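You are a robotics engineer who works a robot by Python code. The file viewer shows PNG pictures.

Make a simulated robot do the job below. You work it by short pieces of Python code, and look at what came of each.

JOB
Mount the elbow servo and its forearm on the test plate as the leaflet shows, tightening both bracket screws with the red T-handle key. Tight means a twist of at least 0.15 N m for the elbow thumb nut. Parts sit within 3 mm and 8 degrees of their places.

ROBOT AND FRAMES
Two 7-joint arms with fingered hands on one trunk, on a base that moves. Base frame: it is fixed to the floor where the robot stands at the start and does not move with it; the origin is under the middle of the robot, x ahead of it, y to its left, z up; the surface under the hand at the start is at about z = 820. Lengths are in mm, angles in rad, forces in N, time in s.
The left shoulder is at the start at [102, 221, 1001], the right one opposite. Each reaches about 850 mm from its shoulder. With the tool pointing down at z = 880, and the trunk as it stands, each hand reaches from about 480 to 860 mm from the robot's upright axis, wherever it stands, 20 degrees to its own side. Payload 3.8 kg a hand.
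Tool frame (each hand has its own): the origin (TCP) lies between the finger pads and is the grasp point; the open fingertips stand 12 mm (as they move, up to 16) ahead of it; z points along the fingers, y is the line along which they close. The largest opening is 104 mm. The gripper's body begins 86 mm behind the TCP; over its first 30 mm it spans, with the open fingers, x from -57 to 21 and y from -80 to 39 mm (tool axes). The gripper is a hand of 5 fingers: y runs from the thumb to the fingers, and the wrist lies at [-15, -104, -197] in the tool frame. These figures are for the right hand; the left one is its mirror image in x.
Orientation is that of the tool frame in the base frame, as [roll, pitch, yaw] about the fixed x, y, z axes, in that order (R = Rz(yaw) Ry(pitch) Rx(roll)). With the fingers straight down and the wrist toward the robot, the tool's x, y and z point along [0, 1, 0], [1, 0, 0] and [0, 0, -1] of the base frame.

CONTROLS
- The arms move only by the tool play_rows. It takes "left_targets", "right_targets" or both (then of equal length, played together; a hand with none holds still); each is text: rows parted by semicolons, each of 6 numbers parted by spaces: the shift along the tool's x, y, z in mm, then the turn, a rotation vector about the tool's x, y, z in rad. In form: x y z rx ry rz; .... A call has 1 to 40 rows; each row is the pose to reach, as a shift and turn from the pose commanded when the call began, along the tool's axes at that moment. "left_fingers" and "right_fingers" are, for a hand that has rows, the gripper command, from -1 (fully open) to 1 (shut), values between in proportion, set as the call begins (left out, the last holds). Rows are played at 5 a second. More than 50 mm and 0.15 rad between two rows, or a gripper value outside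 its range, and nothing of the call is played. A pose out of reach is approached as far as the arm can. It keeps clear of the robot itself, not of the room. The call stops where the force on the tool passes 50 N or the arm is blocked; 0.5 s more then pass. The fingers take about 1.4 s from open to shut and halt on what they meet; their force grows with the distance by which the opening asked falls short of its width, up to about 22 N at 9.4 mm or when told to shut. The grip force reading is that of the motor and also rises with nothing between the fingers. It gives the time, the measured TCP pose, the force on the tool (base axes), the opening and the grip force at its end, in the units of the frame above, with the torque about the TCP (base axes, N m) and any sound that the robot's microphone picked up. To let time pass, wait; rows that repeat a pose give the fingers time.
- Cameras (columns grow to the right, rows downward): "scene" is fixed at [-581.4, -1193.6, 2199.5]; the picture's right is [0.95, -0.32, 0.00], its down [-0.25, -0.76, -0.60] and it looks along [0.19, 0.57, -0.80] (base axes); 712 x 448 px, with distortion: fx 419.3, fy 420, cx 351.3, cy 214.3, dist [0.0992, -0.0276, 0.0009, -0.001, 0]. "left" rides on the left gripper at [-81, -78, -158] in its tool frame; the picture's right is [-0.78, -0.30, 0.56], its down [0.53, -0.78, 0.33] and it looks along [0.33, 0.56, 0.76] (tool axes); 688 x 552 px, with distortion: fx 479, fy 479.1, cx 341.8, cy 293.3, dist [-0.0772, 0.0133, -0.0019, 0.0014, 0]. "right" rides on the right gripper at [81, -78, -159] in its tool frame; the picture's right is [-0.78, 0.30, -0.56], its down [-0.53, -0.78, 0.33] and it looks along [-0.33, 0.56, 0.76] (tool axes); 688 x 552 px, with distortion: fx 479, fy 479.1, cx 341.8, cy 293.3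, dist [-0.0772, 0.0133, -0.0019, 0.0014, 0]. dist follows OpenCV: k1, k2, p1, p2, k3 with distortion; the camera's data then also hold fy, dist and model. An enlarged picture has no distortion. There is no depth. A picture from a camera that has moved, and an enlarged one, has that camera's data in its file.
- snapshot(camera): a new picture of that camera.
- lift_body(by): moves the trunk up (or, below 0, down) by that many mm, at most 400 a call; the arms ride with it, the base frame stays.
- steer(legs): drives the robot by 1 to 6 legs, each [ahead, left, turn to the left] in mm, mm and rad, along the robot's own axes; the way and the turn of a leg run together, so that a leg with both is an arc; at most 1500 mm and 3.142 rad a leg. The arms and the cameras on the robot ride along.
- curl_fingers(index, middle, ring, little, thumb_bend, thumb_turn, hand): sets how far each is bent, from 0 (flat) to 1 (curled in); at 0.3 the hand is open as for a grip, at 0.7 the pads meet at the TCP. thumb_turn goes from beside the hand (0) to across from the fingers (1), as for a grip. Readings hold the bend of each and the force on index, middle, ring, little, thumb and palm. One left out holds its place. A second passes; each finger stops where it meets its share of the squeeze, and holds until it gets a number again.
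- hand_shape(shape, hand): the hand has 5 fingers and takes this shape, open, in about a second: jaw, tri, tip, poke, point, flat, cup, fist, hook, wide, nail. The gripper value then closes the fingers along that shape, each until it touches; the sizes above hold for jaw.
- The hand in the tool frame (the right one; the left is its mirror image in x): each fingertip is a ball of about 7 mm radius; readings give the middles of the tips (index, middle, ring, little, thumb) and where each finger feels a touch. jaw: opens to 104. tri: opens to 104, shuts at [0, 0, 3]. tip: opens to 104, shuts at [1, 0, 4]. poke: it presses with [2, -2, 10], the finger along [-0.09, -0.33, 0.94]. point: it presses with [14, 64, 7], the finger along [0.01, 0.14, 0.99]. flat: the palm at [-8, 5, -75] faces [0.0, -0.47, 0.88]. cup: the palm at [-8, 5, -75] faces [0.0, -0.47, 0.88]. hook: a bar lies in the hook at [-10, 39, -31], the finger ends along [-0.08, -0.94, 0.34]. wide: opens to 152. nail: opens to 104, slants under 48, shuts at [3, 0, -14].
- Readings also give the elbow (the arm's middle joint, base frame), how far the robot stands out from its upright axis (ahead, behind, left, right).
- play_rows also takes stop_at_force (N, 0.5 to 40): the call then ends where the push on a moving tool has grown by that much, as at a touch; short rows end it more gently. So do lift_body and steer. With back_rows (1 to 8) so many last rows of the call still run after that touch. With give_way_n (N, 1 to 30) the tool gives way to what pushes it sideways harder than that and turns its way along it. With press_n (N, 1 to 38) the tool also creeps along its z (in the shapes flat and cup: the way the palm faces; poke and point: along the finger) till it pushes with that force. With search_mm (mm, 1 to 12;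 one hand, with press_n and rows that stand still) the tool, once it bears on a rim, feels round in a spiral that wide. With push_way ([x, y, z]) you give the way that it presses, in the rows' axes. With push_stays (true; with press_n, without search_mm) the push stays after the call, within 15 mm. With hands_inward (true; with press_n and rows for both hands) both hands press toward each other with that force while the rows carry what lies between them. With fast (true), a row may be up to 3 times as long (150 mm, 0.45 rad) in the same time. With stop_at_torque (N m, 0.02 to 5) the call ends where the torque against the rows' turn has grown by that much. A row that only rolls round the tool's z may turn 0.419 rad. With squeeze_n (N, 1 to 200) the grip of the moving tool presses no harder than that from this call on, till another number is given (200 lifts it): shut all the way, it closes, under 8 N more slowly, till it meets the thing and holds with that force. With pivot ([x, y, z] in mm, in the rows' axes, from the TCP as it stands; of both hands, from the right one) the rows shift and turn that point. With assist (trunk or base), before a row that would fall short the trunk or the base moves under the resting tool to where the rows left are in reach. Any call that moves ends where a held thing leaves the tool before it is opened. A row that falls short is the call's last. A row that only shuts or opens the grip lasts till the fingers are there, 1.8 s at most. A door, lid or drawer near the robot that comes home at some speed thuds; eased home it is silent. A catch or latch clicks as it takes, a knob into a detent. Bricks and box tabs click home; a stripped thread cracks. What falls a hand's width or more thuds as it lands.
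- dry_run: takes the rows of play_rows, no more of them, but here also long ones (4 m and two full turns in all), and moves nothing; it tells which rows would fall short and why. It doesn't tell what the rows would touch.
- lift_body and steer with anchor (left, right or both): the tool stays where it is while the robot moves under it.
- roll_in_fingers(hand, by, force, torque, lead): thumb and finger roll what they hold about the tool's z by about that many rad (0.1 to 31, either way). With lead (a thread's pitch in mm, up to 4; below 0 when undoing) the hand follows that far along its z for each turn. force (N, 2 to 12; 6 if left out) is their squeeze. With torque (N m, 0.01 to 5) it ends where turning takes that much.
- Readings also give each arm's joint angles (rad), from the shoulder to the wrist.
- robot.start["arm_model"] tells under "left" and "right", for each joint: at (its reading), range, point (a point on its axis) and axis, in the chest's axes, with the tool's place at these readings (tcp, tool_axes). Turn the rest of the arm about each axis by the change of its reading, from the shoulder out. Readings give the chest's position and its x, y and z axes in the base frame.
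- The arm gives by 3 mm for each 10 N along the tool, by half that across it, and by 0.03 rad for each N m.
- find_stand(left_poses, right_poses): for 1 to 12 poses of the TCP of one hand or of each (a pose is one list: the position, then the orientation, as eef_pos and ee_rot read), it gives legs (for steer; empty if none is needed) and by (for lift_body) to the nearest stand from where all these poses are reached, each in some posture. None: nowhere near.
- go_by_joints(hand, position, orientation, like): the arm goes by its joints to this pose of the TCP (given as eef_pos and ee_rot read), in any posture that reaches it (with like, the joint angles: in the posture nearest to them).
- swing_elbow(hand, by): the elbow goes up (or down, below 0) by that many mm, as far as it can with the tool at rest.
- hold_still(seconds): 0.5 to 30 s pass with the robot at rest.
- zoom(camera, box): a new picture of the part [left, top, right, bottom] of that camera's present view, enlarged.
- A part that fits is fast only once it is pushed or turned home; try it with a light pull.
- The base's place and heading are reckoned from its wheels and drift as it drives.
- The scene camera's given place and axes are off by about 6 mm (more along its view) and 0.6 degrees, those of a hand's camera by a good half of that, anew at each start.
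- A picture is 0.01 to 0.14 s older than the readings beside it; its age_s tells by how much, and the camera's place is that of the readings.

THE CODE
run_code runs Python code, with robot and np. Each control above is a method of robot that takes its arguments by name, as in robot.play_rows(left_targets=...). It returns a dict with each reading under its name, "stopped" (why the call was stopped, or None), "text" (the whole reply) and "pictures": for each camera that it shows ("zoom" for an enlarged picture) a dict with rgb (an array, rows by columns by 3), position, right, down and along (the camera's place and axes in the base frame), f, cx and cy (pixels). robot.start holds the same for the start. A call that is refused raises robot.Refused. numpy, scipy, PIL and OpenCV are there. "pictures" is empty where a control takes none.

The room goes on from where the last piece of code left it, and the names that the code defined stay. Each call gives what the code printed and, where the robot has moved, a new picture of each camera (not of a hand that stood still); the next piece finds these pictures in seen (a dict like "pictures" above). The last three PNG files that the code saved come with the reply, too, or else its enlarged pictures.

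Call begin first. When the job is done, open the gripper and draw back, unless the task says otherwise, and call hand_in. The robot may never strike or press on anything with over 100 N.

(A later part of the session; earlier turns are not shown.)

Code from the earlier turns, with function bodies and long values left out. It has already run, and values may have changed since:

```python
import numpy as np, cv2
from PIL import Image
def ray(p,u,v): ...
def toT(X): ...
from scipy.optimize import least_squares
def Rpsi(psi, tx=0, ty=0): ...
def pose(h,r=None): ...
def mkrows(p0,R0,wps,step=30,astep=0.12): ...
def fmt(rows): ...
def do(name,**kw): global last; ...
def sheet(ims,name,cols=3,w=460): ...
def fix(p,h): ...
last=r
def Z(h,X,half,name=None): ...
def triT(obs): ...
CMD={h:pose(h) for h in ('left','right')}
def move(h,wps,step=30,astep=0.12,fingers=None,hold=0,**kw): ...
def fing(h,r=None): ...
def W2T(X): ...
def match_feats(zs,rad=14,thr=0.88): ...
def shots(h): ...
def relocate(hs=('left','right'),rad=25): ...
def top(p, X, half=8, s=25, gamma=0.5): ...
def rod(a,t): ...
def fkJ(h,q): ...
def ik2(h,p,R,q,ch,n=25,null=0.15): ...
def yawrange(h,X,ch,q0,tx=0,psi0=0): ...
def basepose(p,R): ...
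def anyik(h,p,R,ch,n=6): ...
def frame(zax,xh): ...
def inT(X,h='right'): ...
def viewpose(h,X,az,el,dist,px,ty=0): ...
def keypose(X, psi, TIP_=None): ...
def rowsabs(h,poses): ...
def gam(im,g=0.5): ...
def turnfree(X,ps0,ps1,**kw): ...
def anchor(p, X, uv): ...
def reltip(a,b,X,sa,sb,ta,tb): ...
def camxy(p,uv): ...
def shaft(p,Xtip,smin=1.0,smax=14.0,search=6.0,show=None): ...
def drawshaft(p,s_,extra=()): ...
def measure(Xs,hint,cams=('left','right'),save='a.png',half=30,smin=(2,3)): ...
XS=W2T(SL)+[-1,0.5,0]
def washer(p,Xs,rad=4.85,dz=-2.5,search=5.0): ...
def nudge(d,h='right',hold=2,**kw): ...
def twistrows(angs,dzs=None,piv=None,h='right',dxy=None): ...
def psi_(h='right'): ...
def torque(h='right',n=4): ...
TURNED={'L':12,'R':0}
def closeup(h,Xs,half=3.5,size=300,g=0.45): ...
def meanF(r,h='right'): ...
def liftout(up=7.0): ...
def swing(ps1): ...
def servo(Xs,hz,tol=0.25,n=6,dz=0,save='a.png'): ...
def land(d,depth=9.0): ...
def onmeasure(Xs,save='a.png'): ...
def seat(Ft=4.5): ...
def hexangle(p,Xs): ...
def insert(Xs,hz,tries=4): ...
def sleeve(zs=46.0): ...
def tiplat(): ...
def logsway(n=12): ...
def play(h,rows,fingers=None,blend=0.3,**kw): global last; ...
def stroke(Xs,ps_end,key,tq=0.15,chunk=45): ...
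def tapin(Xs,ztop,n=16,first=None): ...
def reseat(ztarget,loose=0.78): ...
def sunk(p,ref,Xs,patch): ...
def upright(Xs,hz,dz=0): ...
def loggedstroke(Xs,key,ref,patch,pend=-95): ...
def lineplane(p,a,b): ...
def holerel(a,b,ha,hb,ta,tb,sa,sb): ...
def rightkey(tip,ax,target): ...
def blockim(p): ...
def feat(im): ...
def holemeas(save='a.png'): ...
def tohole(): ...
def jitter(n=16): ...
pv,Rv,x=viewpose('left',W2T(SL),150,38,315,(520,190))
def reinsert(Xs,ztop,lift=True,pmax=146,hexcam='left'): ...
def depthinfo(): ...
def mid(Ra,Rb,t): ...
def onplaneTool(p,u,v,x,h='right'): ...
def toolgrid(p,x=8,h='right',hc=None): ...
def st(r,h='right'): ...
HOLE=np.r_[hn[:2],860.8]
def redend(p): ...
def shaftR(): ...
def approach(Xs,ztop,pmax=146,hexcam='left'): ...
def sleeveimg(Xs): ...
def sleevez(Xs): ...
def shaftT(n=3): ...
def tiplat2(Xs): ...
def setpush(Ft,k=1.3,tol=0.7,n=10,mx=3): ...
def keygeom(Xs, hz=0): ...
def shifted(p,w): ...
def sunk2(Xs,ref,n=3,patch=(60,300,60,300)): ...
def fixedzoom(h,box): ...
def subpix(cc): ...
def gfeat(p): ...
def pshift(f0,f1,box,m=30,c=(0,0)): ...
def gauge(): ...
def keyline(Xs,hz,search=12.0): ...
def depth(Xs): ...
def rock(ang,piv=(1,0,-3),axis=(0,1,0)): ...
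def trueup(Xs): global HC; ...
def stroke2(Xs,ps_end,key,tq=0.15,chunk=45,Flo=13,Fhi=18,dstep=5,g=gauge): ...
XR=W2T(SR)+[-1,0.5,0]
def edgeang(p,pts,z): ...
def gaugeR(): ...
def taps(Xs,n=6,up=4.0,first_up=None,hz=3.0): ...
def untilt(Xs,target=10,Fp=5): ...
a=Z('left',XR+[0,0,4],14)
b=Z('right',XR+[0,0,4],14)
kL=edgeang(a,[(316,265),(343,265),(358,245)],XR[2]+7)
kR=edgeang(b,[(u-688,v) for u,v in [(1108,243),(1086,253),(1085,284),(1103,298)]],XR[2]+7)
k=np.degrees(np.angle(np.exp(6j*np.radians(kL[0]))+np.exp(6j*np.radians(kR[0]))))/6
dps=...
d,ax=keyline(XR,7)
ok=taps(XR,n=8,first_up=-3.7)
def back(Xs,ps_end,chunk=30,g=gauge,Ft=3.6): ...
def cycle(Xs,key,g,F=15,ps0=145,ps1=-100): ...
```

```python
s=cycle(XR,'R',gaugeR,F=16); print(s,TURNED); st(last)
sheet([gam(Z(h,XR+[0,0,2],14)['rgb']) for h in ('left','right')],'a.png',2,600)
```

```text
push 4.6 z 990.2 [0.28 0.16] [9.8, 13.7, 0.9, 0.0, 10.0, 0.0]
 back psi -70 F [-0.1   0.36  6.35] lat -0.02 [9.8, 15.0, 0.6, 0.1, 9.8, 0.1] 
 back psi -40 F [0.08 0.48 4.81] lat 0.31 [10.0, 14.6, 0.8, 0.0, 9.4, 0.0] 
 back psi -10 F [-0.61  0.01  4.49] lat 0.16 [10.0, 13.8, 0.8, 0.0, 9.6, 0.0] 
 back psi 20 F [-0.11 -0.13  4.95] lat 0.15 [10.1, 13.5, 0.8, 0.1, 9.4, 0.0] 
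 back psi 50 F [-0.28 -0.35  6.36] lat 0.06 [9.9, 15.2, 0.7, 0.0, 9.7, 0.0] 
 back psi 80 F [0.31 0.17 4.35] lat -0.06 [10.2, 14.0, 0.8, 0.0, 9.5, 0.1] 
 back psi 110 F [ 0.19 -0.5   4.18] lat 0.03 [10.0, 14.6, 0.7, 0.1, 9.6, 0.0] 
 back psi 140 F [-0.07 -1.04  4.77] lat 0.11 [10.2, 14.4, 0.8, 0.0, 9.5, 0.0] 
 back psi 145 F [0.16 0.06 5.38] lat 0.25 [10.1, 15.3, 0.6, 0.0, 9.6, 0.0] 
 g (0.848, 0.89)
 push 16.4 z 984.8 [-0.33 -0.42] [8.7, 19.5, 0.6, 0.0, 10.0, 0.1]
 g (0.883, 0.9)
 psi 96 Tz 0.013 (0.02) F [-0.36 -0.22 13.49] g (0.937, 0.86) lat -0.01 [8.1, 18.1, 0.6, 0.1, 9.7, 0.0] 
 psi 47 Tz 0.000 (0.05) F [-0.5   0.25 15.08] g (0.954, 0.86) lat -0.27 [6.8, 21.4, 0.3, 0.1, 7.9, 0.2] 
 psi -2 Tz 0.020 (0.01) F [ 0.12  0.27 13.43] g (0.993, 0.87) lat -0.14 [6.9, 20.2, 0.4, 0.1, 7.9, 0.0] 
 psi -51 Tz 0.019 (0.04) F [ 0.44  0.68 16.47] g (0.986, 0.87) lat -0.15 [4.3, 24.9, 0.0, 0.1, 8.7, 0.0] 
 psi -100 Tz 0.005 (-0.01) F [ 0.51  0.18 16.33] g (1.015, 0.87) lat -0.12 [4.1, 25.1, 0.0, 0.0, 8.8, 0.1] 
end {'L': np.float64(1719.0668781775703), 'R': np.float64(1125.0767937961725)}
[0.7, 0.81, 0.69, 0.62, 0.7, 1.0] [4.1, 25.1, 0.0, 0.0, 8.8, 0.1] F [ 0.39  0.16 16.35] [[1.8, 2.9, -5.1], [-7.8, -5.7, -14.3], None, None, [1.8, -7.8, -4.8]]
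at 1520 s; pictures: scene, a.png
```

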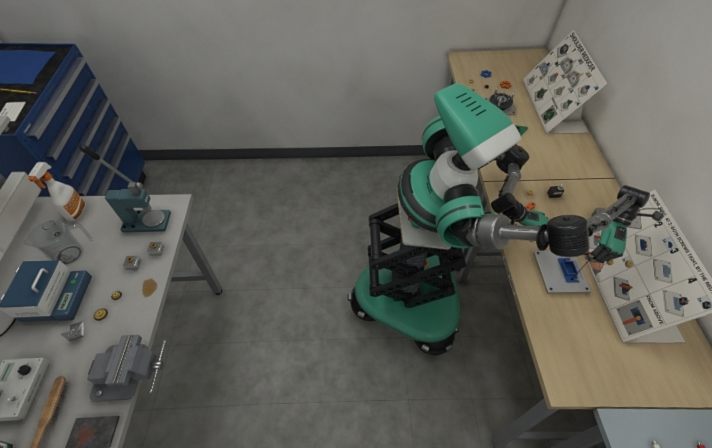

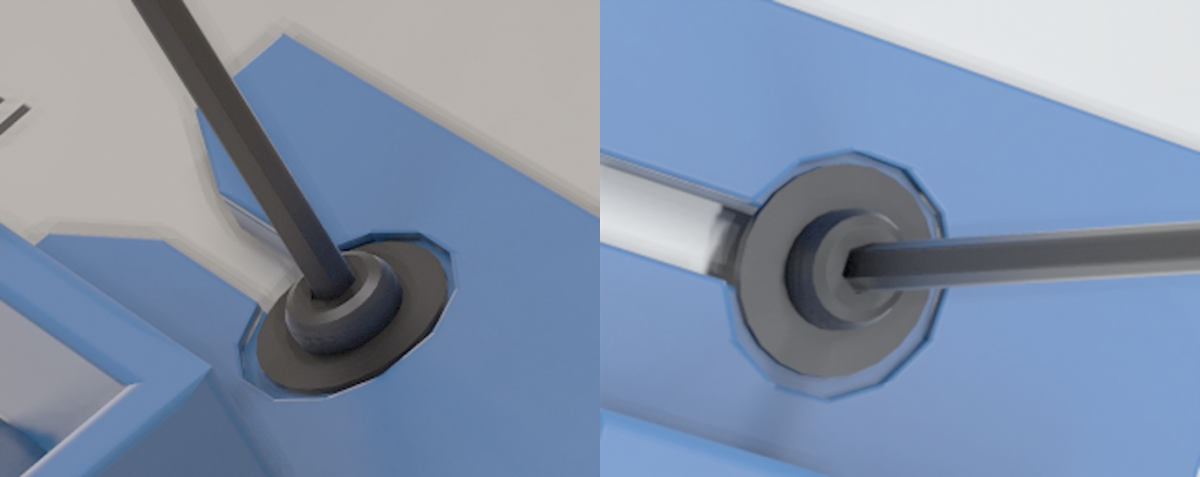

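```python
setpush(4,tol=0.6)
if back(XR,30,g=gaugeR):
    setpush(18)
    for i in range(7):
        r=nudge([0,0,-1.0],step=1,hold=4); print(round(CMD['right'][0][2],1),end=' '); st(r)
        if meanF(r)[2]>23.5 or np.hypot(*meanF(r)[:2])>2.5 or r['right_finger forces'][4]<4: break
    print(gaugeR(),shaftT(4)); print(stroke2(XR,-96,'R',Flo=22.5,Fhi=27,chunk=21,dstep=3,tq=0.2,g=gaugeR)); st(last)
sheet([gam(Z(h,XR+[0,0,2],14)['rgb']) for h in ('left','right')],'a.png',2,600)
```

```text
push 3.8 z 988.8 [-0.16  0.13] [4.7, 15.7, 0.0, 0.0, 8.8, 0.0]
 back psi -70 F [ 0.42 -0.05  6.57] lat -0.04 [7.3, 15.5, 0.1, 0.1, 7.6, 0.1] 
 back psi -40 F [-0.03 -0.15  4.94] lat -0.21 [7.5, 15.0, 0.2, 0.0, 7.7, 0.0] 
 back psi -10 F [0.25 0.19 5.34] lat -0.12 [7.6, 14.8, 0.4, 0.0, 7.8, 0.1] 
 back psi 20 F [-0.13 -0.2   5.22] lat -0.32 [7.7, 13.8, 0.3, 0.0, 7.9, 0.1] 
 back psi 30 F [0.03 0.41 2.97] lat -0.09 [8.0, 11.5, 0.4, 0.0, 7.5, 0.0] 
 g (0.97, 0.84)
 push 17.4 z 981.6 [-0.02  0.98] [5.9, 21.0, 0.1, 0.0, 8.6, 0.0]
980.6 [0.67, 0.8, 0.69, 0.62, 0.7, 1.0] [6.1, 20.8, 0.0, 0.0, 8.6, 0.0] F [-0.13  0.76 17.33] [[1.2, 6.1, -4.6], [-8.6, -1.0, -14.0], None, None, [0.9, -5.6, -4.1]]
979.6 [0.68, 0.81, 0.69, 0.62, 0.7, 1.0] [5.0, 24.1, 0.0, 0.1, 9.5, 0.0] F [-0.58  0.95 19.95] [[1.9, 3.9, -5.1], [-7.3, -5.2, -15.3], None, None, [1.6, -6.8, -5.9]]
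978.6 [0.68, 0.81, 0.69, 0.62, 0.7, 1.0] [5.0, 28.0, 0.1, 0.0, 9.2, 0.0] F [-0.59  0.79 21.48] [[2.5, 4.2, -5.2], [-6.6, -6.3, -16.0], None, None, [2.6, -7.3, -5.7]]
977.6 [0.68, 0.81, 0.69, 0.62, 0.7, 1.0] [5.0, 28.0, 0.0, 0.1, 9.3, 0.0] F [-0.51  1.03 21.25] [[2.1, 3.6, -4.7], [-7.4, -5.8, -14.4], None, None, [2.4, -6.4, -6.1]]
976.6 [0.68, 0.81, 0.69, 0.62, 0.7, 1.0] [5.0, 30.9, 0.1, 0.1, 9.3, 0.0] F [-1.09  1.21 24.49] [[1.7, 3.3, -5.4], [-7.9, -6.3, -14.2], None, None, [2.4, -7.2, -5.6]]
(1.057, 0.83) (np.float64(0.06070720789135517), array([-0.82,  1.31, 24.71]))
 psi 9 Tz 0.065 (0.03) F [-0.28  1.43 20.8 ] g (0.996, 0.86) lat -0.02 [4.8, 27.8, 0.0, 0.1, 9.6, 0.0] 
 psi -12 Tz 0.022 (0.05) F [ 0.28  1.52 21.32] g (1.015, 0.86) lat -0.16 [5.1, 24.5, 0.1, 0.0, 8.6, 0.1] 
 psi -33 Tz 0.019 (0.01) F [ 0.46  1.43 22.11] g (1.02, 0.87) lat -0.06 [4.7, 26.9, 0.0, 0.1, 8.4, 0.1] 
 psi -54 Tz 0.014 (-0.01) F [ 1.57  0.98 24.03] g (1.002, 0.85) lat -0.29 [6.6, 24.4, 0.1, 0.1, 11.3, 0.1] 
 psi -75 Tz 0.016 (0.01) F [ 1.61  0.23 25.44] g (1.009, 0.86) lat -0.07 [4.8, 27.0, 0.1, 0.1, 12.2, 0.0] 
 psi -96 Tz 0.064 (0.06) F [ 1.57 -0.27 26.25] g (1.036, 0.83) lat -0.22 [4.2, 28.8, 0.4, 0.1, 13.8, 0.0] 
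end
[0.7, 0.83, 0.68, 0.62, 0.7, 1.0] [4.2, 28.8, 0.4, 0.1, 13.8, 0.0] F [ 1.56 -0.56 26.56] [[1.2, 6.6, -14.3], [-9.8, 0.3, -18.8], [-28.9, 4.2, -1.5], None, [0.4, -7.5, -8.2]]
at 1564 s; pictures: scene, right, a.png
```

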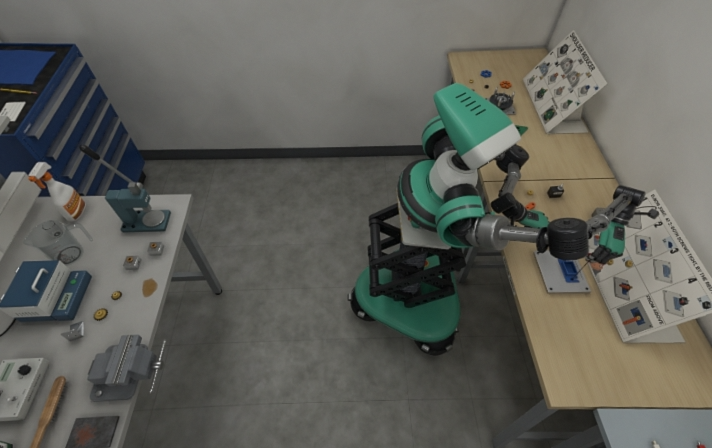

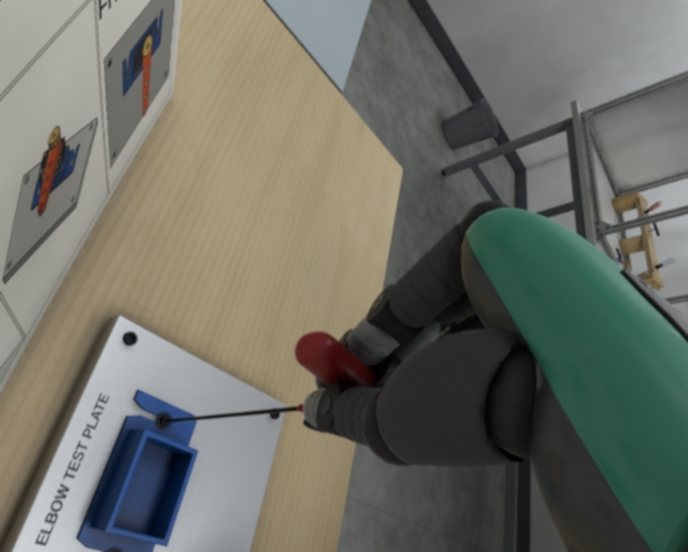

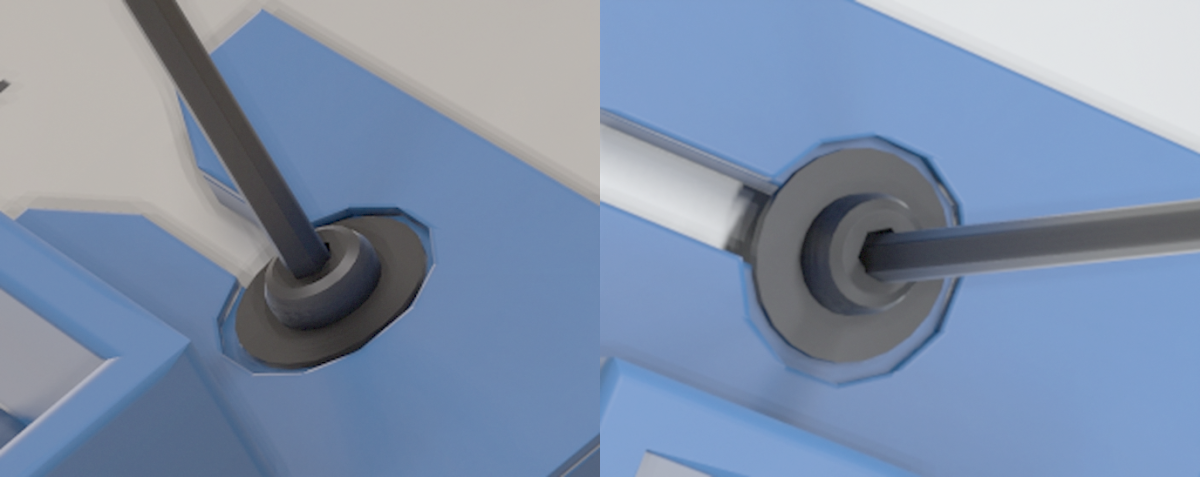

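```python
setpush(14); setpush(4); st(last)
for i in range(2):
    r=rock(-5.0); st(r)
    if not 2.5<meanF(r)[2]<7: setpush(4)
r=nudge([0,0,34],step=2,hold=3); st(r); r=do('hold_still',seconds=1.5); st(r)
print('hex',hexangle(Z('left',XR+[0,0,1],24),XR),gaugeR())
pl=fix(robot.snapshot(camera='left')['pictures']['left'],'left'); pr=fix(robot.snapshot(camera='right')['pictures']['right'],'right')
Image.fromarray(gam(pl['rgb'])).save('a.png')
sheet([gam(Z('left',X+[0,0,0],14)['rgb']) for X in (XS,XR)],'b.png',2,688)
```

```text
push 13.4 z 979.6 [ 0.38 -0.25] [7.1, 20.3, 0.8, 0.1, 12.2, 0.0]
 push 4.1 z 985.8 [0.1  0.31] [5.5, 14.6, 0.0, 0.0, 8.8, 0.0]
[0.7, 0.83, 0.7, 0.62, 0.7, 1.0] [5.5, 14.6, 0.0, 0.0, 8.8, 0.0] F [0.1  0.31 4.09] [[2.6, 6.5, -14.0], [-8.4, -3.7, -18.0], None, None, [2.1, -6.8, -7.7]]
[0.7, 0.83, 0.69, 0.62, 0.7, 1.0] [6.3, 11.6, 0.1, 0.0, 9.0, 0.0] F [-0.16 -0.08  3.24] [[1.7, 6.1, -14.2], [-7.9, -4.0, -18.0], None, None, [2.5, -7.2, -7.7]]
[0.69, 0.82, 0.69, 0.62, 0.7, 1.0] [6.1, 13.1, 0.0, 0.0, 10.7, 0.1] F [0.14 0.55 4.88] [[1.0, 6.9, -14.1], [-8.1, -2.0, -16.0], None, None, [1.8, -6.7, -6.6]]
[0.69, 0.82, 0.69, 0.62, 0.7, 1.0] [6.2, 9.2, 0.0, 0.1, 8.8, 0.1] F [-0.01  0.06 -0.29] [[2.1, 6.5, -13.1], [-6.6, -4.5, -15.7], None, None, [1.8, -6.1, -7.4]]
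[0.69, 0.82, 0.69, 0.62, 0.7, 1.0] [6.1, 9.1, 0.0, 0.0, 8.8, 0.1] F [ 0.05 -0.11 -0.12] [[1.6, 5.1, -12.9], [-7.4, -3.7, -16.4], None, None, [1.9, -6.2, -7.2]]
hex (np.float64(31.274165751223553), np.float64(3.964375), np.complex128(0.11-0.01j)) (0.965, 0.88)
at 1581 s; pictures: scene, right, a.png, b.png
```

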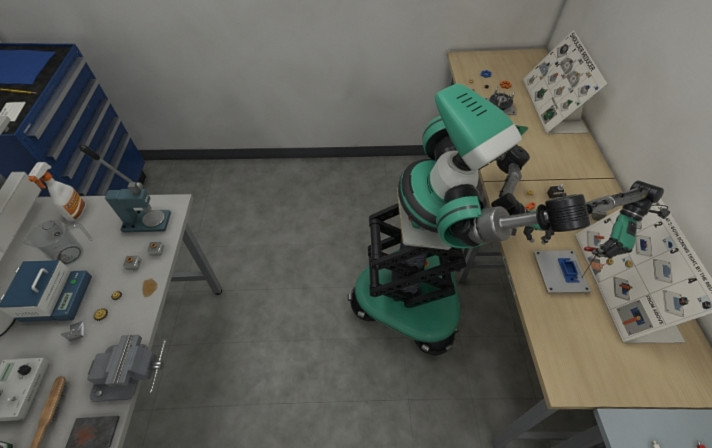

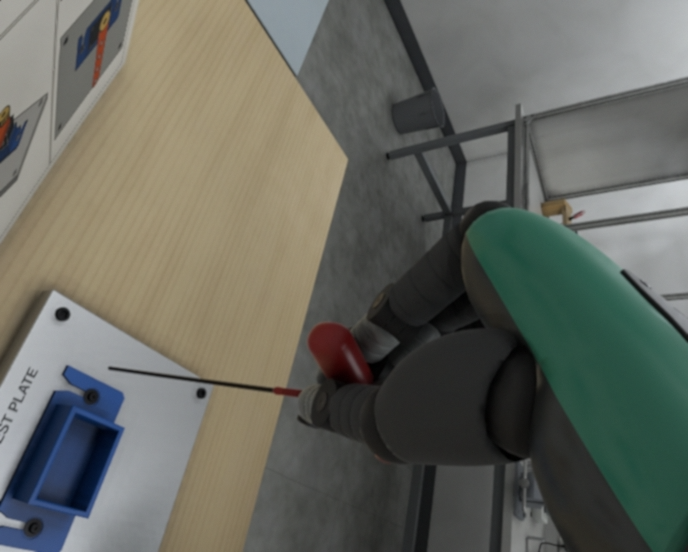

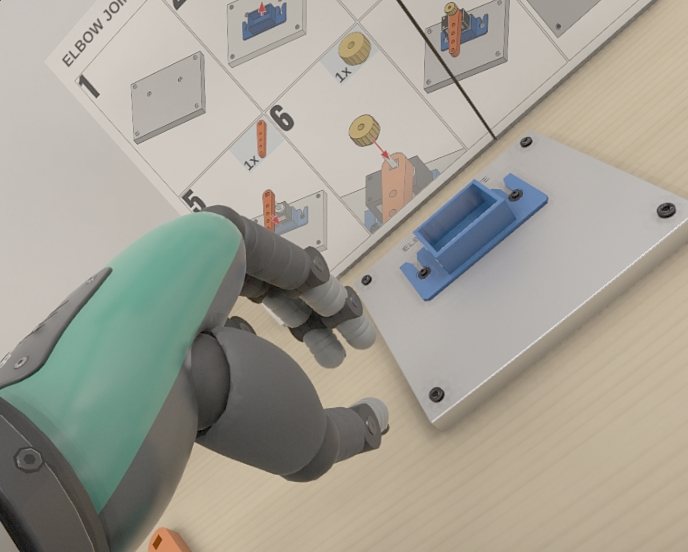

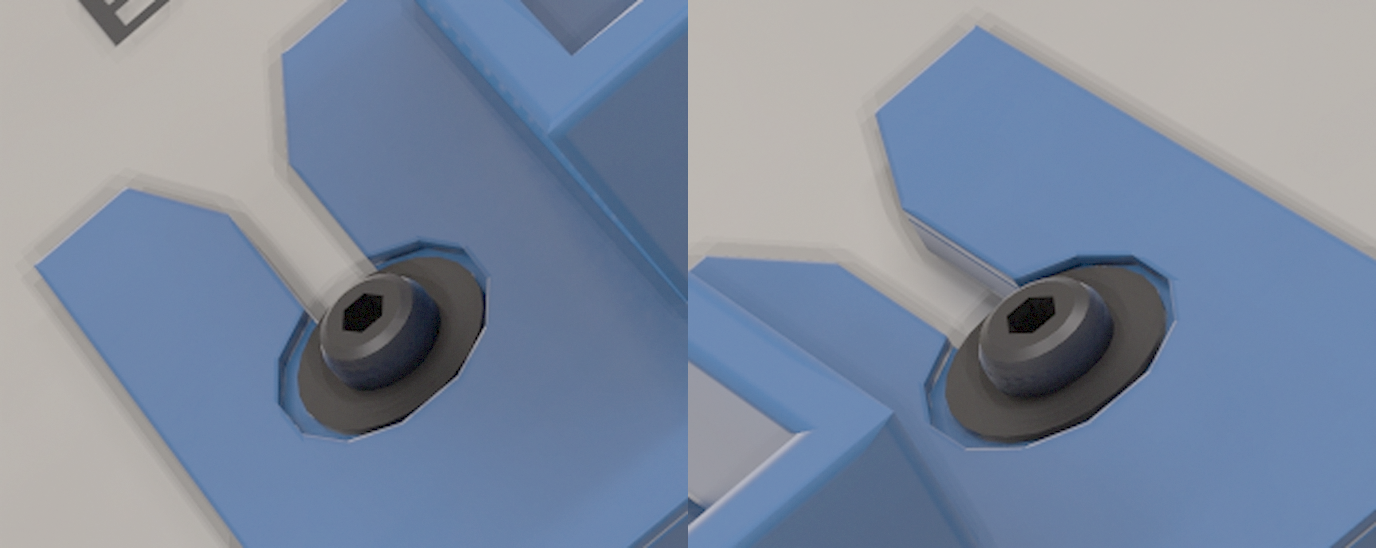

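```python
tp,e=triT([(pl,494,137),(pr,110,369)]); n1,_=lineplane(pl,(494,137),(398,1)); n2,_=lineplane(pr,(110,369),(274,389)); ax=np.cross(n1,n2); ax/=np.linalg.norm(ax)*np.sign(ax[2])
print(tp,e,ax,inT(tp),inT(tp+161*ax)); TIP=inT(tp); HC=inT(tp+161*ax)
r=nudge([0,0,20],step=10,hold=0)
ph,Rh,x=viewpose('left',HOLE,135,38,330,(520,190))
r=move('left',[(pv,Rv),(np.array([570,-330,930.]),mid(Rv,Rh,0.3)),(np.array([640,-230,970.]),mid(Rv,Rh,0.7)),(ph,Rh)],hold=1); print(pose('left')[0])
wps=[(np.array([595,-520,1050.]),Rpsi(ps,0,-12)) for ps in (-90,-40,15,70)]; r=move('right',wps,step=20,astep=0.13,hold=1); st(r)
wps=[keypose([620,-440,900],70),keypose([700,-310,900],70),keypose(HOLE+[0,0,25],70)]
print(robot.dry_run(right_targets=fmt(mkrows(*CMD['right'],wps,20,0.1)))['text'][:200])
```

```text
[ 607.68 -570.38  869.55] [0.07, 0.07] [-0.04  0.07  1.  ] [ 72.17   0.06 130.23] [ -6.59  -3.36 -10.15]
[ 741.78 -104.65  933.5 ]
[0.66, 0.79, 0.69, 0.62, 0.7, 1.0] [10.2, 10.9, 0.0, 0.0, 7.9, 0.0] F [-1.11  1.22  0.1 ] [[1.6, 7.2, -3.8], [-8.4, 1.0, -12.0], None, None, [2.2, -3.9, -3.7]]
every row is in reach
right fingertips at the last pose, as now bent (base frame): [[671.0, -481.0, 1028.0], [663.0, -492.0, 1051.0], [690.0, -494.0, 1047.0], [703.0, -490.0, 1065.0], [661.0, -493.0,
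at 1592 s; pictures: scene, right, left
```

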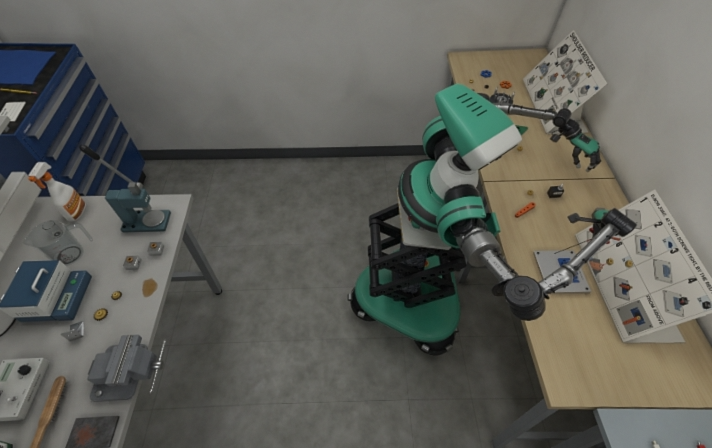

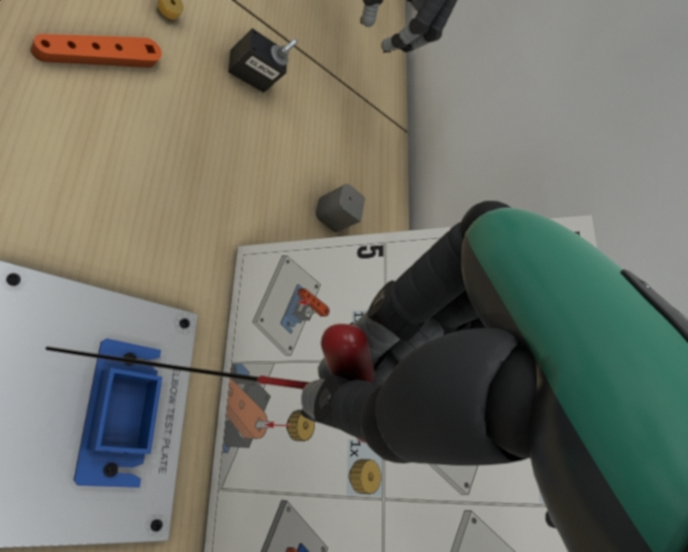

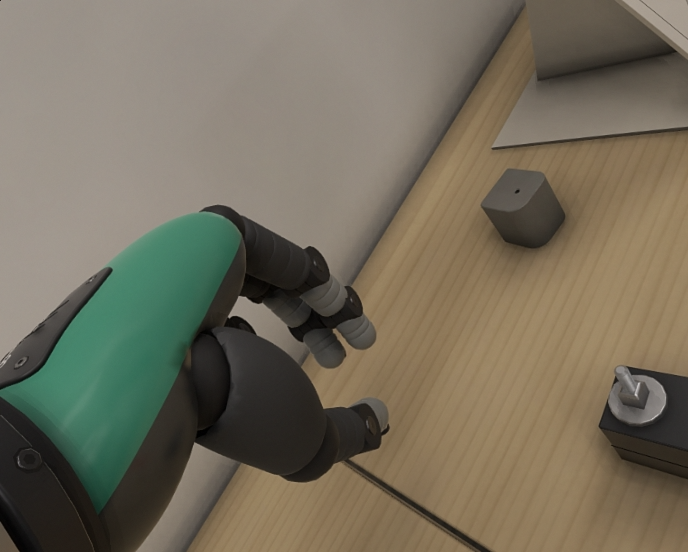

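```python
pr=fix(robot.snapshot(camera='right')['pictures']['right'],'right')
def toolray(p,u,v,h='right'):
    o,d=ray(p,u,v); return inT(toT(o),h),pose(h)[1].T@toT(d)
def tipfrom(p,uv,uvs,hc):
    o,d=toolray(p,*uv); o2,d2=toolray(p,*uvs)
    f=lambda x:np.r_[(np.linalg.norm(o+d*x[0]-o2-d2*x[1])-116.5)*3,(o+d*x[0])+((o2+d2*x[1])-(o+d*x[0]))*161/116.5-hc]
    s=least_squares(f,[330,220.]); t=o+d*s.x[0]; return t,t+(o2+d2*s.x[1]-t)*161/116.5
TIP,HC=tipfrom(pr,(47,348),(259,379),np.array([-9,1,-3.])); print(TIP,HC)
wps=[keypose([610,-450,905],70),keypose([700,-320,905],70),keypose(HOLE+[-10,0,40],70)]
print(robot.dry_run(right_targets=fmt(mkrows(*CMD['right'],wps,20,0.1)))['text'][:200]); print(wps[-1])
```

```text
[101.11  -9.32 111.6 ] [-10.3    2.06  -3.98]
every row is in reach
right fingertips at the last pose, as now bent (base frame): [[657.0, -480.0, 1046.0], [643.0, -489.0, 1067.0], [671.0, -491.0, 1070.0], [679.0, -485.0, 1091.0], [647.0, -491.0, 
(array([ 764.76, -269.9 , 1051.6 ]), array([[-0.67,  0.31,  0.67],
       [ 0.27,  0.95, -0.17],
       [-0.69,  0.07, -0.72]]))
at 1592 s; pictures: scene
```

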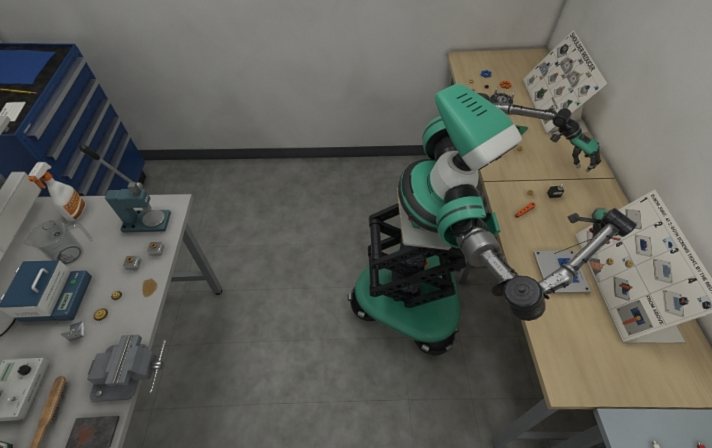

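```python
r=move('right',wps,step=15,astep=0.06,hold=2); st(r)
a=Z('left',HOLE+[0,0,45],130); b=Z('right',HOLE+[0,0,45],120); Image.fromarray(gam(a['rgb'])).save('a.png'); Image.fromarray(gam(b['rgb'])).save('b.png')
```

```text
[0.65, 0.79, 0.69, 0.62, 0.7, 1.0] [10.4, 11.4, 0.1, 0.0, 8.0, 0.0] F [-0.2   0.62 -0.42] [[1.1, 6.9, -2.2], [-8.1, 0.8, -10.4], None, None, [1.9, -3.5, -4.5]]
at 1598 s; pictures: scene, right, a.png, b.png
```

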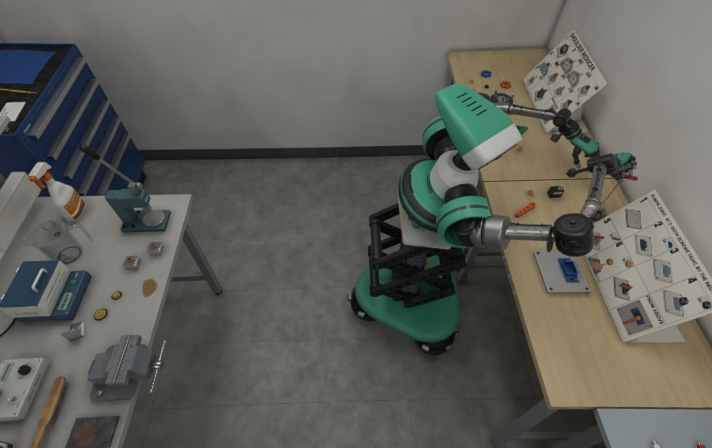

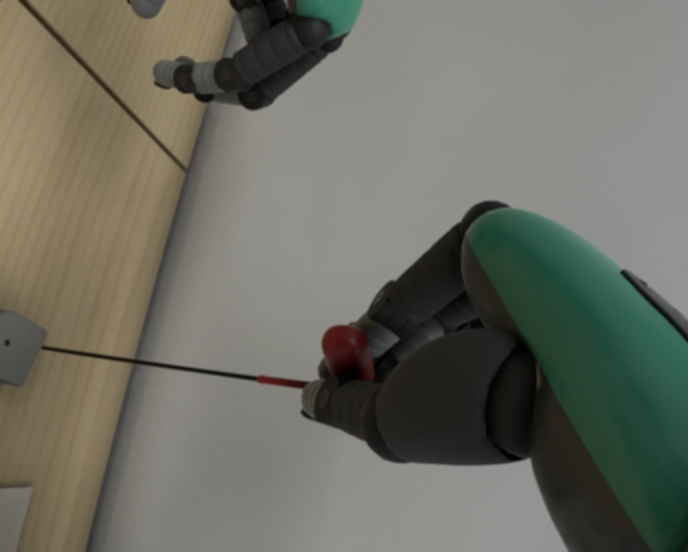

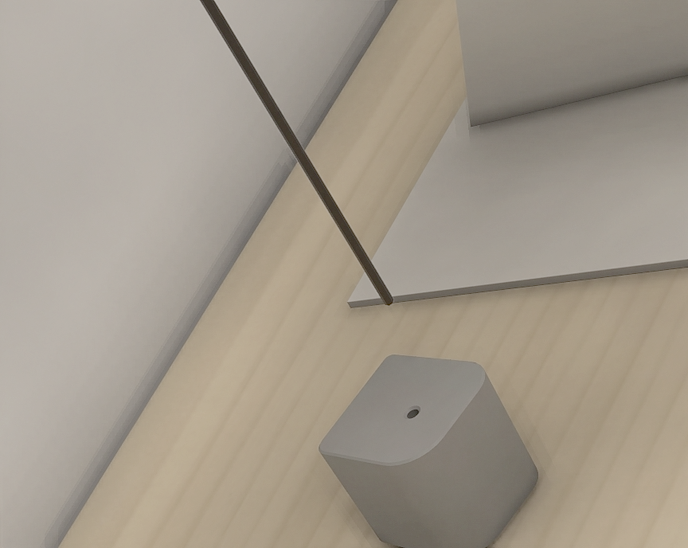

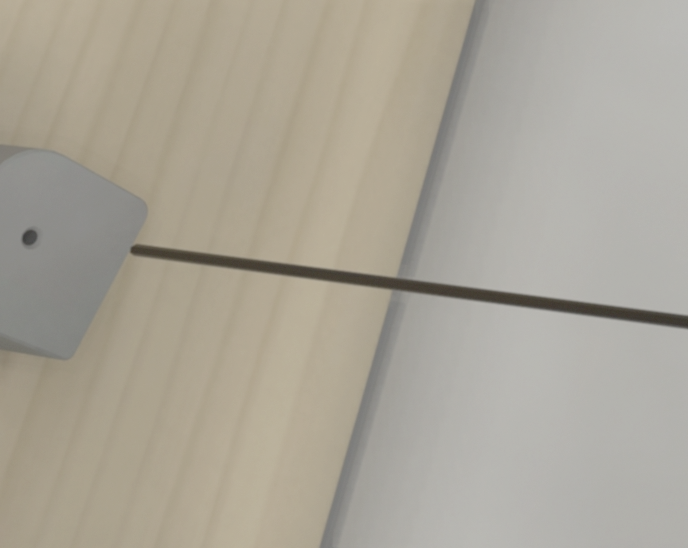

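```python
d,ax,e=holerel(a,b,(413,412),(30,237),(389,301),(135,250),(207,1),(686,321)); print(d,ax,e)
r=rightkey(HOLE+d,ax,HOLE+[0,0,9]); st(r)
a=Z('left',HOLE+[0,0,10],40); b=Z('right',HOLE+[0,0,10],40); sheet([gam(a['rgb']),gam(b['rgb'])],'a.png',2,688)
```

```text
[-10.14  -0.93  36.93] [0.02 0.01 1.  ] [0.03, 0.03]
[0.65, 0.79, 0.69, 0.62, 0.7, 1.0] [10.4, 11.3, 0.1, 0.1, 8.1, 0.1] F [ 0.09  0.19 -0.48] [[0.9, 7.1, -2.8], [-8.2, 1.6, -9.9], None, None, [1.7, -4.1, -3.6]]
at 1601 s; pictures: scene, right, a.png
```

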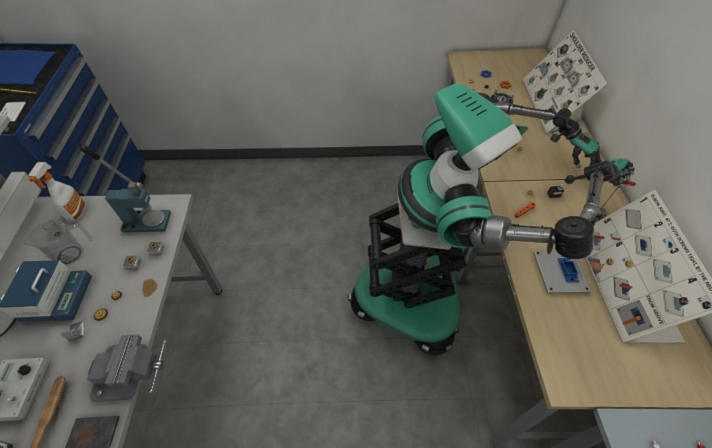

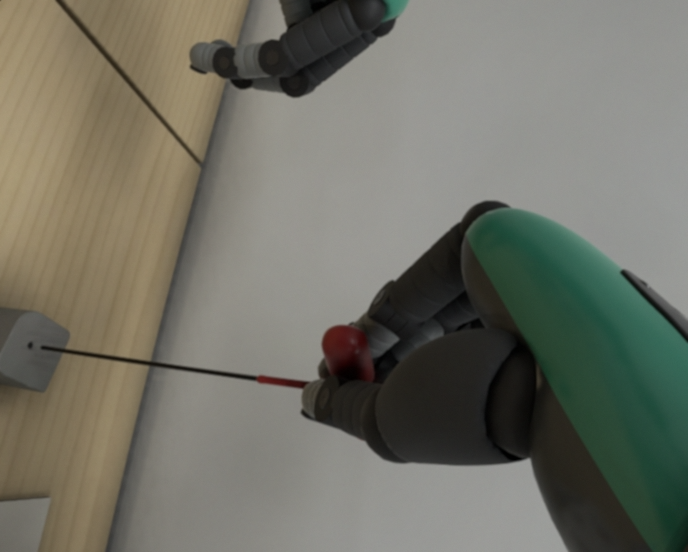

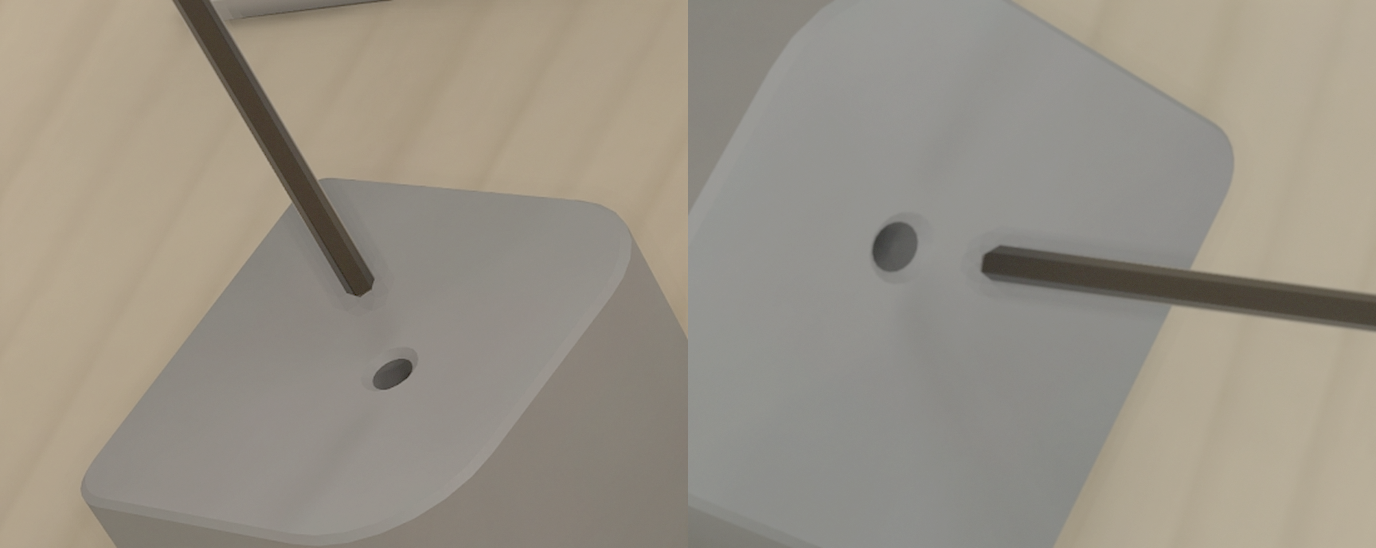

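```python
d,ax,e=holerel(a,b,(390,370),(210,248),(359,284),(307,263),(191,1),(687,313)); print(d,ax,e)
hc=HOLE+d+161*ax/np.linalg.norm(ax)
pr=fix(robot.snapshot(camera='right')['pictures']['right'],'right'); o,dd=ray(pr,345,347); o,dd=toT(o),toT(dd)
ts=np.arange(100,260,0.2); Pn=o+ts[:,None]*dd; k=np.argmin(np.abs(np.linalg.norm(Pn[:400]-hc,axis=1)-36)); print(Pn[k]-hc,'heading',np.degrees(np.arctan2(*(hc-Pn[k])[[1,0]])))
r=nudge([-d[0],-d[1],4.5-d[2]],step=1.5,hold=3)
a=Z('left',HOLE+[0,0,6],30); b=Z('right',HOLE+[0,0,6],30); sheet([gam(a['rgb']),gam(b['rgb'])],'a.png',2,688)
```

```text
[-1.46 -0.34  9.23] [ 0. -0.  1.] [0.06, 0.06]
[-34.27  10.71  -2.01] heading -17.354812707924356
at 1602 s; pictures: scene, right, a.png
```

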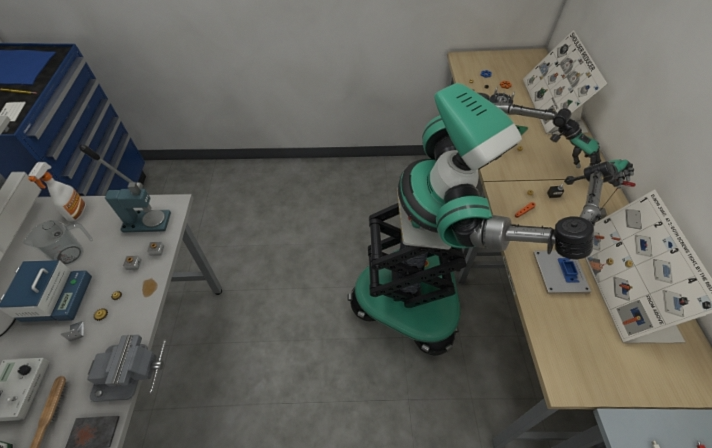

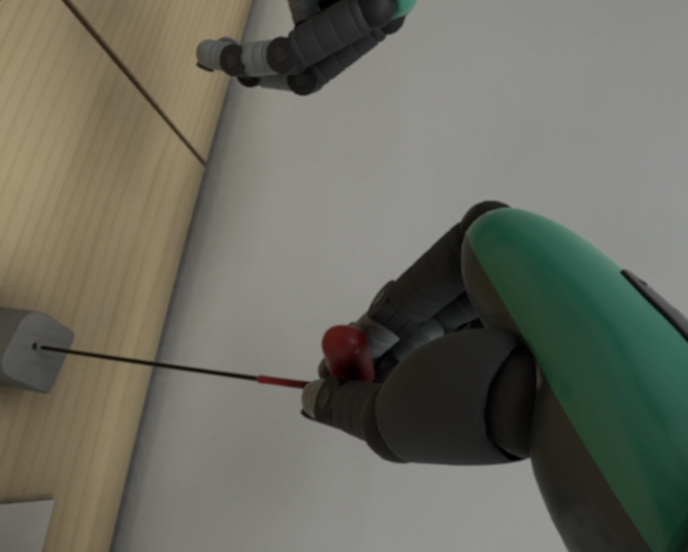

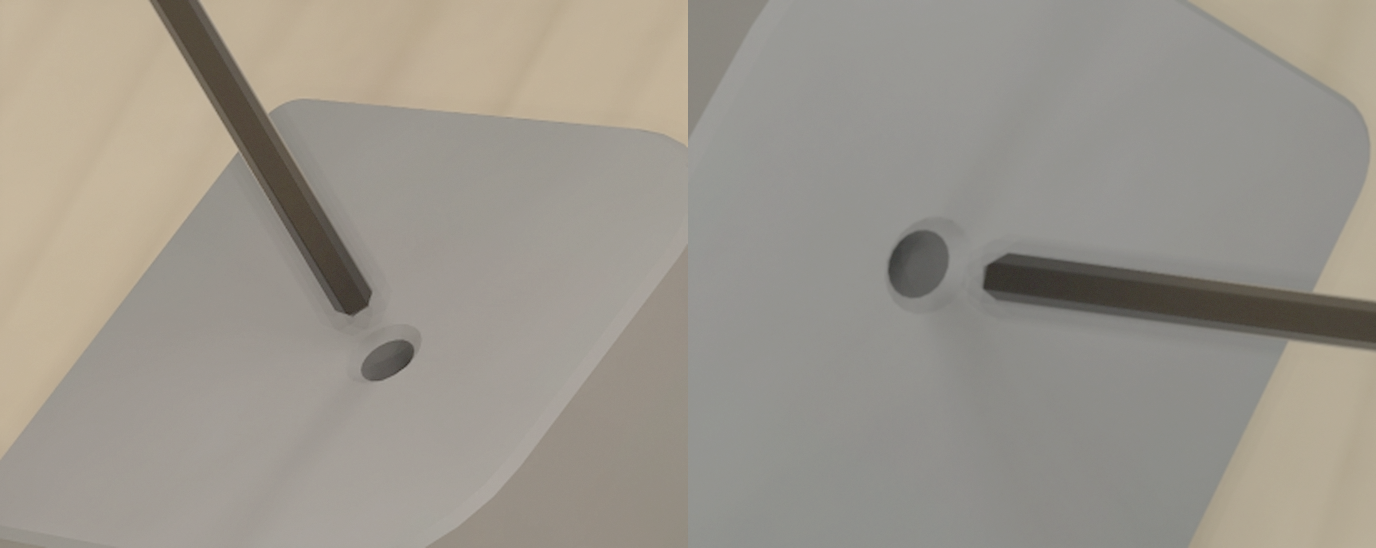

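```python
d,ax,e=holerel(a,b,(384,354),(240,265),(353,301),(315,277),(170,1),(687,325)); print(d,ax,e)
r=nudge([-d[0],-d[1],-d[2]-4],step=1.2,hold=0,stop_at_force=1.5); print(r['stopped'],meanF(r))
ims=[gam(Z(h,HOLE+[0,0,2],40)['rgb']) for h in ('left','right')]
if not r['stopped']:
    z0=CMD['right'][0][2]; r=nudge([0,0,-31],step=1.5,hold=0,stop_at_force=2); print(r['stopped'],z0-CMD['right'][0][2],meanF(r)); st(r)
    ims+=[gam(Z(h,HOLE+[0,0,-8],55)['rgb']) for h in ('left','right')]
sheet(ims,'a.png',2,600)
```

```text
[ 0.03 -0.11  4.39] [ 0.01 -0.    1.  ] [0.03, 0.03]
None [-0.08 -0.76  0.6 ]
stopped in row 20 (right hand): the force on the tool changed by as much as was asked; the commanded pose now lies on the row's line, as far along as the tool got 27.87209005920795 [-0.85  0.36 -0.7 ]
[0.65, 0.79, 0.69, 0.62, 0.7, 1.0] [10.5, 11.4, 0.0, 0.0, 8.0, 0.0] F [-0.85  0.36 -0.7 ] [[0.9, 7.0, -2.8], [-7.6, 1.0, -11.5], None, None, [1.2, -2.2, -4.1]]
at 1608 s; pictures: scene, right, a.png
```

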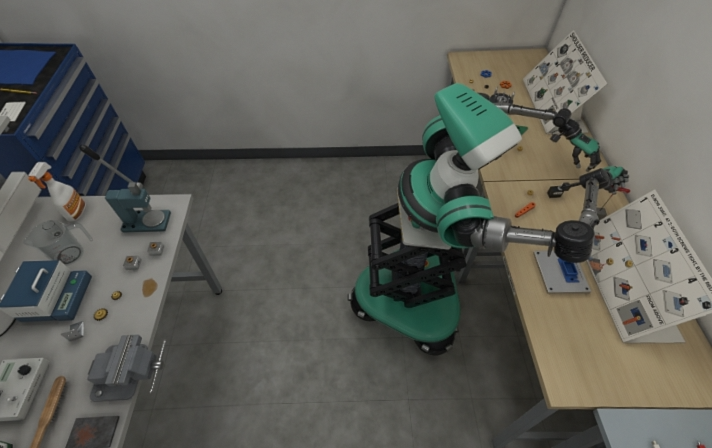

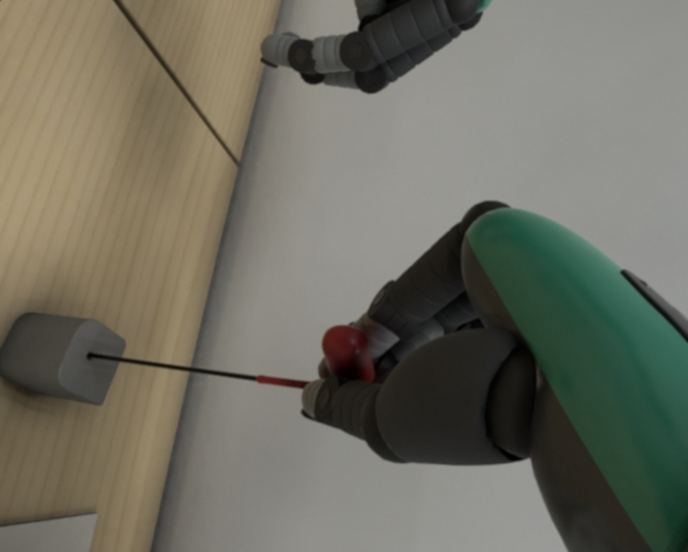

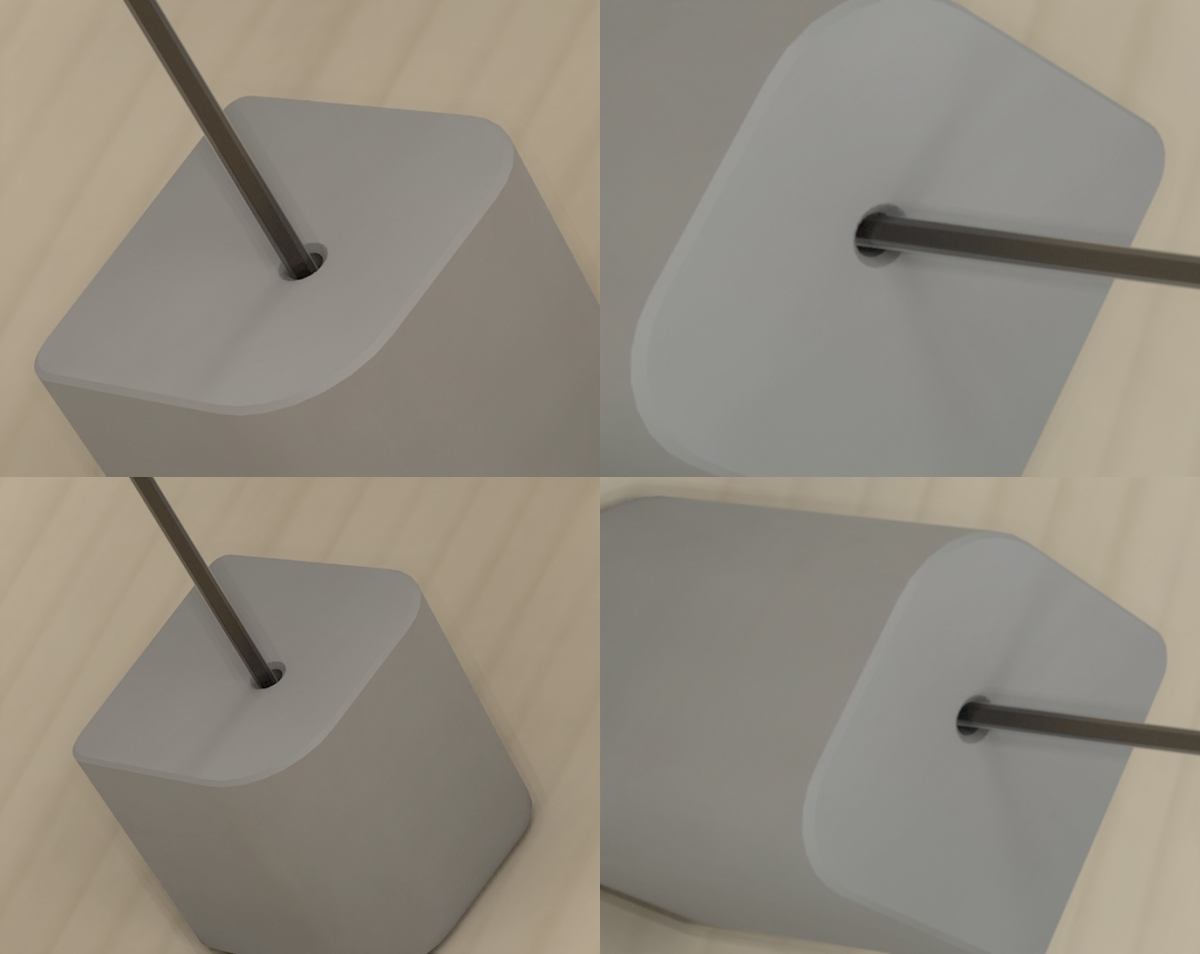

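```python
for kw in (dict(thumb_bend=0.69),dict(middle=0.79),dict(thumb_bend=0.675),dict(index=0.66),dict(thumb_bend=0.66),dict(middle=0.80),dict(index=0.64),dict(thumb_bend=0.64)):
    r=do('curl_fingers',hand='right',**kw); print(kw,end=' '); st(r)
a=Z('left',HOLE+[0,0,20],110); Image.fromarray(gam(a['rgb'])).save('a.png')
```

```text
{'thumb_bend': 0.69} [0.62, 0.79, 0.69, 0.62, 0.7, 0.99] [1.3, 3.2, 0.0, 0.0, 2.1, 0.0] F [-0.14  0.21  2.  ] [[0.1, 8.1, -5.5], [-6.9, 2.4, -11.1], None, None, [2.4, -5.2, -4.7]]
{'middle': 0.79} [0.62, 0.8, 0.69, 0.62, 0.7, 0.98] [2.6, 3.8, 0.0, 0.1, 2.3, 0.1] F [0.05 0.25 2.89] [[2.1, 7.9, -11.3], [-7.2, -0.1, -10.9], None, None, [5.0, -5.5, -6.0]]
{'thumb_bend': 0.675} [0.62, 0.8, 0.69, 0.62, 0.7, 0.98] [0.0, 4.6, 0.0, 0.0, 1.1, 0.1] F [-0.11  0.24  3.81] [None, [-6.1, -2.7, -10.7], None, None, [5.0, -9.2, -5.5]]
{'index': 0.66} [0.54, 0.81, 0.69, 0.62, 0.7, 0.97] [0.1, 5.0, 0.1, 0.1, 1.3, 0.0] F [-0.28  0.48  4.97] [None, [-6.8, -1.9, -11.0], None, None, [6.3, -9.2, -6.4]]
{'thumb_bend': 0.66} [0.5, 0.81, 0.69, 0.62, 0.67, 0.97] [0.0, 4.4, 0.0, 0.0, 0.0, 0.1] F [-0.24 -0.27  4.64] [None, [-5.8, -2.3, -11.9], None, None, None]
{'middle': 0.8} [0.5, 0.81, 0.69, 0.62, 0.67, 0.97] [0.0, 4.6, 0.0, 0.0, 0.0, 0.0] F [-0.23  0.17  4.01] [None, [-6.1, -2.4, -12.5], None, None, None]
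{'index': 0.64} [0.47, 0.8, 0.69, 0.62, 0.67, 0.97] [0.1, 3.0, 0.0, 0.0, 0.1, 0.0] F [-0.18  0.07  3.51] [None, [-6.9, 2.3, -10.7], None, None, None]
{'thumb_bend': 0.64} [0.47, 0.8, 0.69, 0.62, 0.65, 0.98] [0.0, 2.0, 0.1, 0.0, 0.1, 0.0] F [-0.02  0.11  2.52] [None, [-6.4, 4.2, -12.6], None, None, None]
at 1619 s; pictures: scene, right, a.png
```

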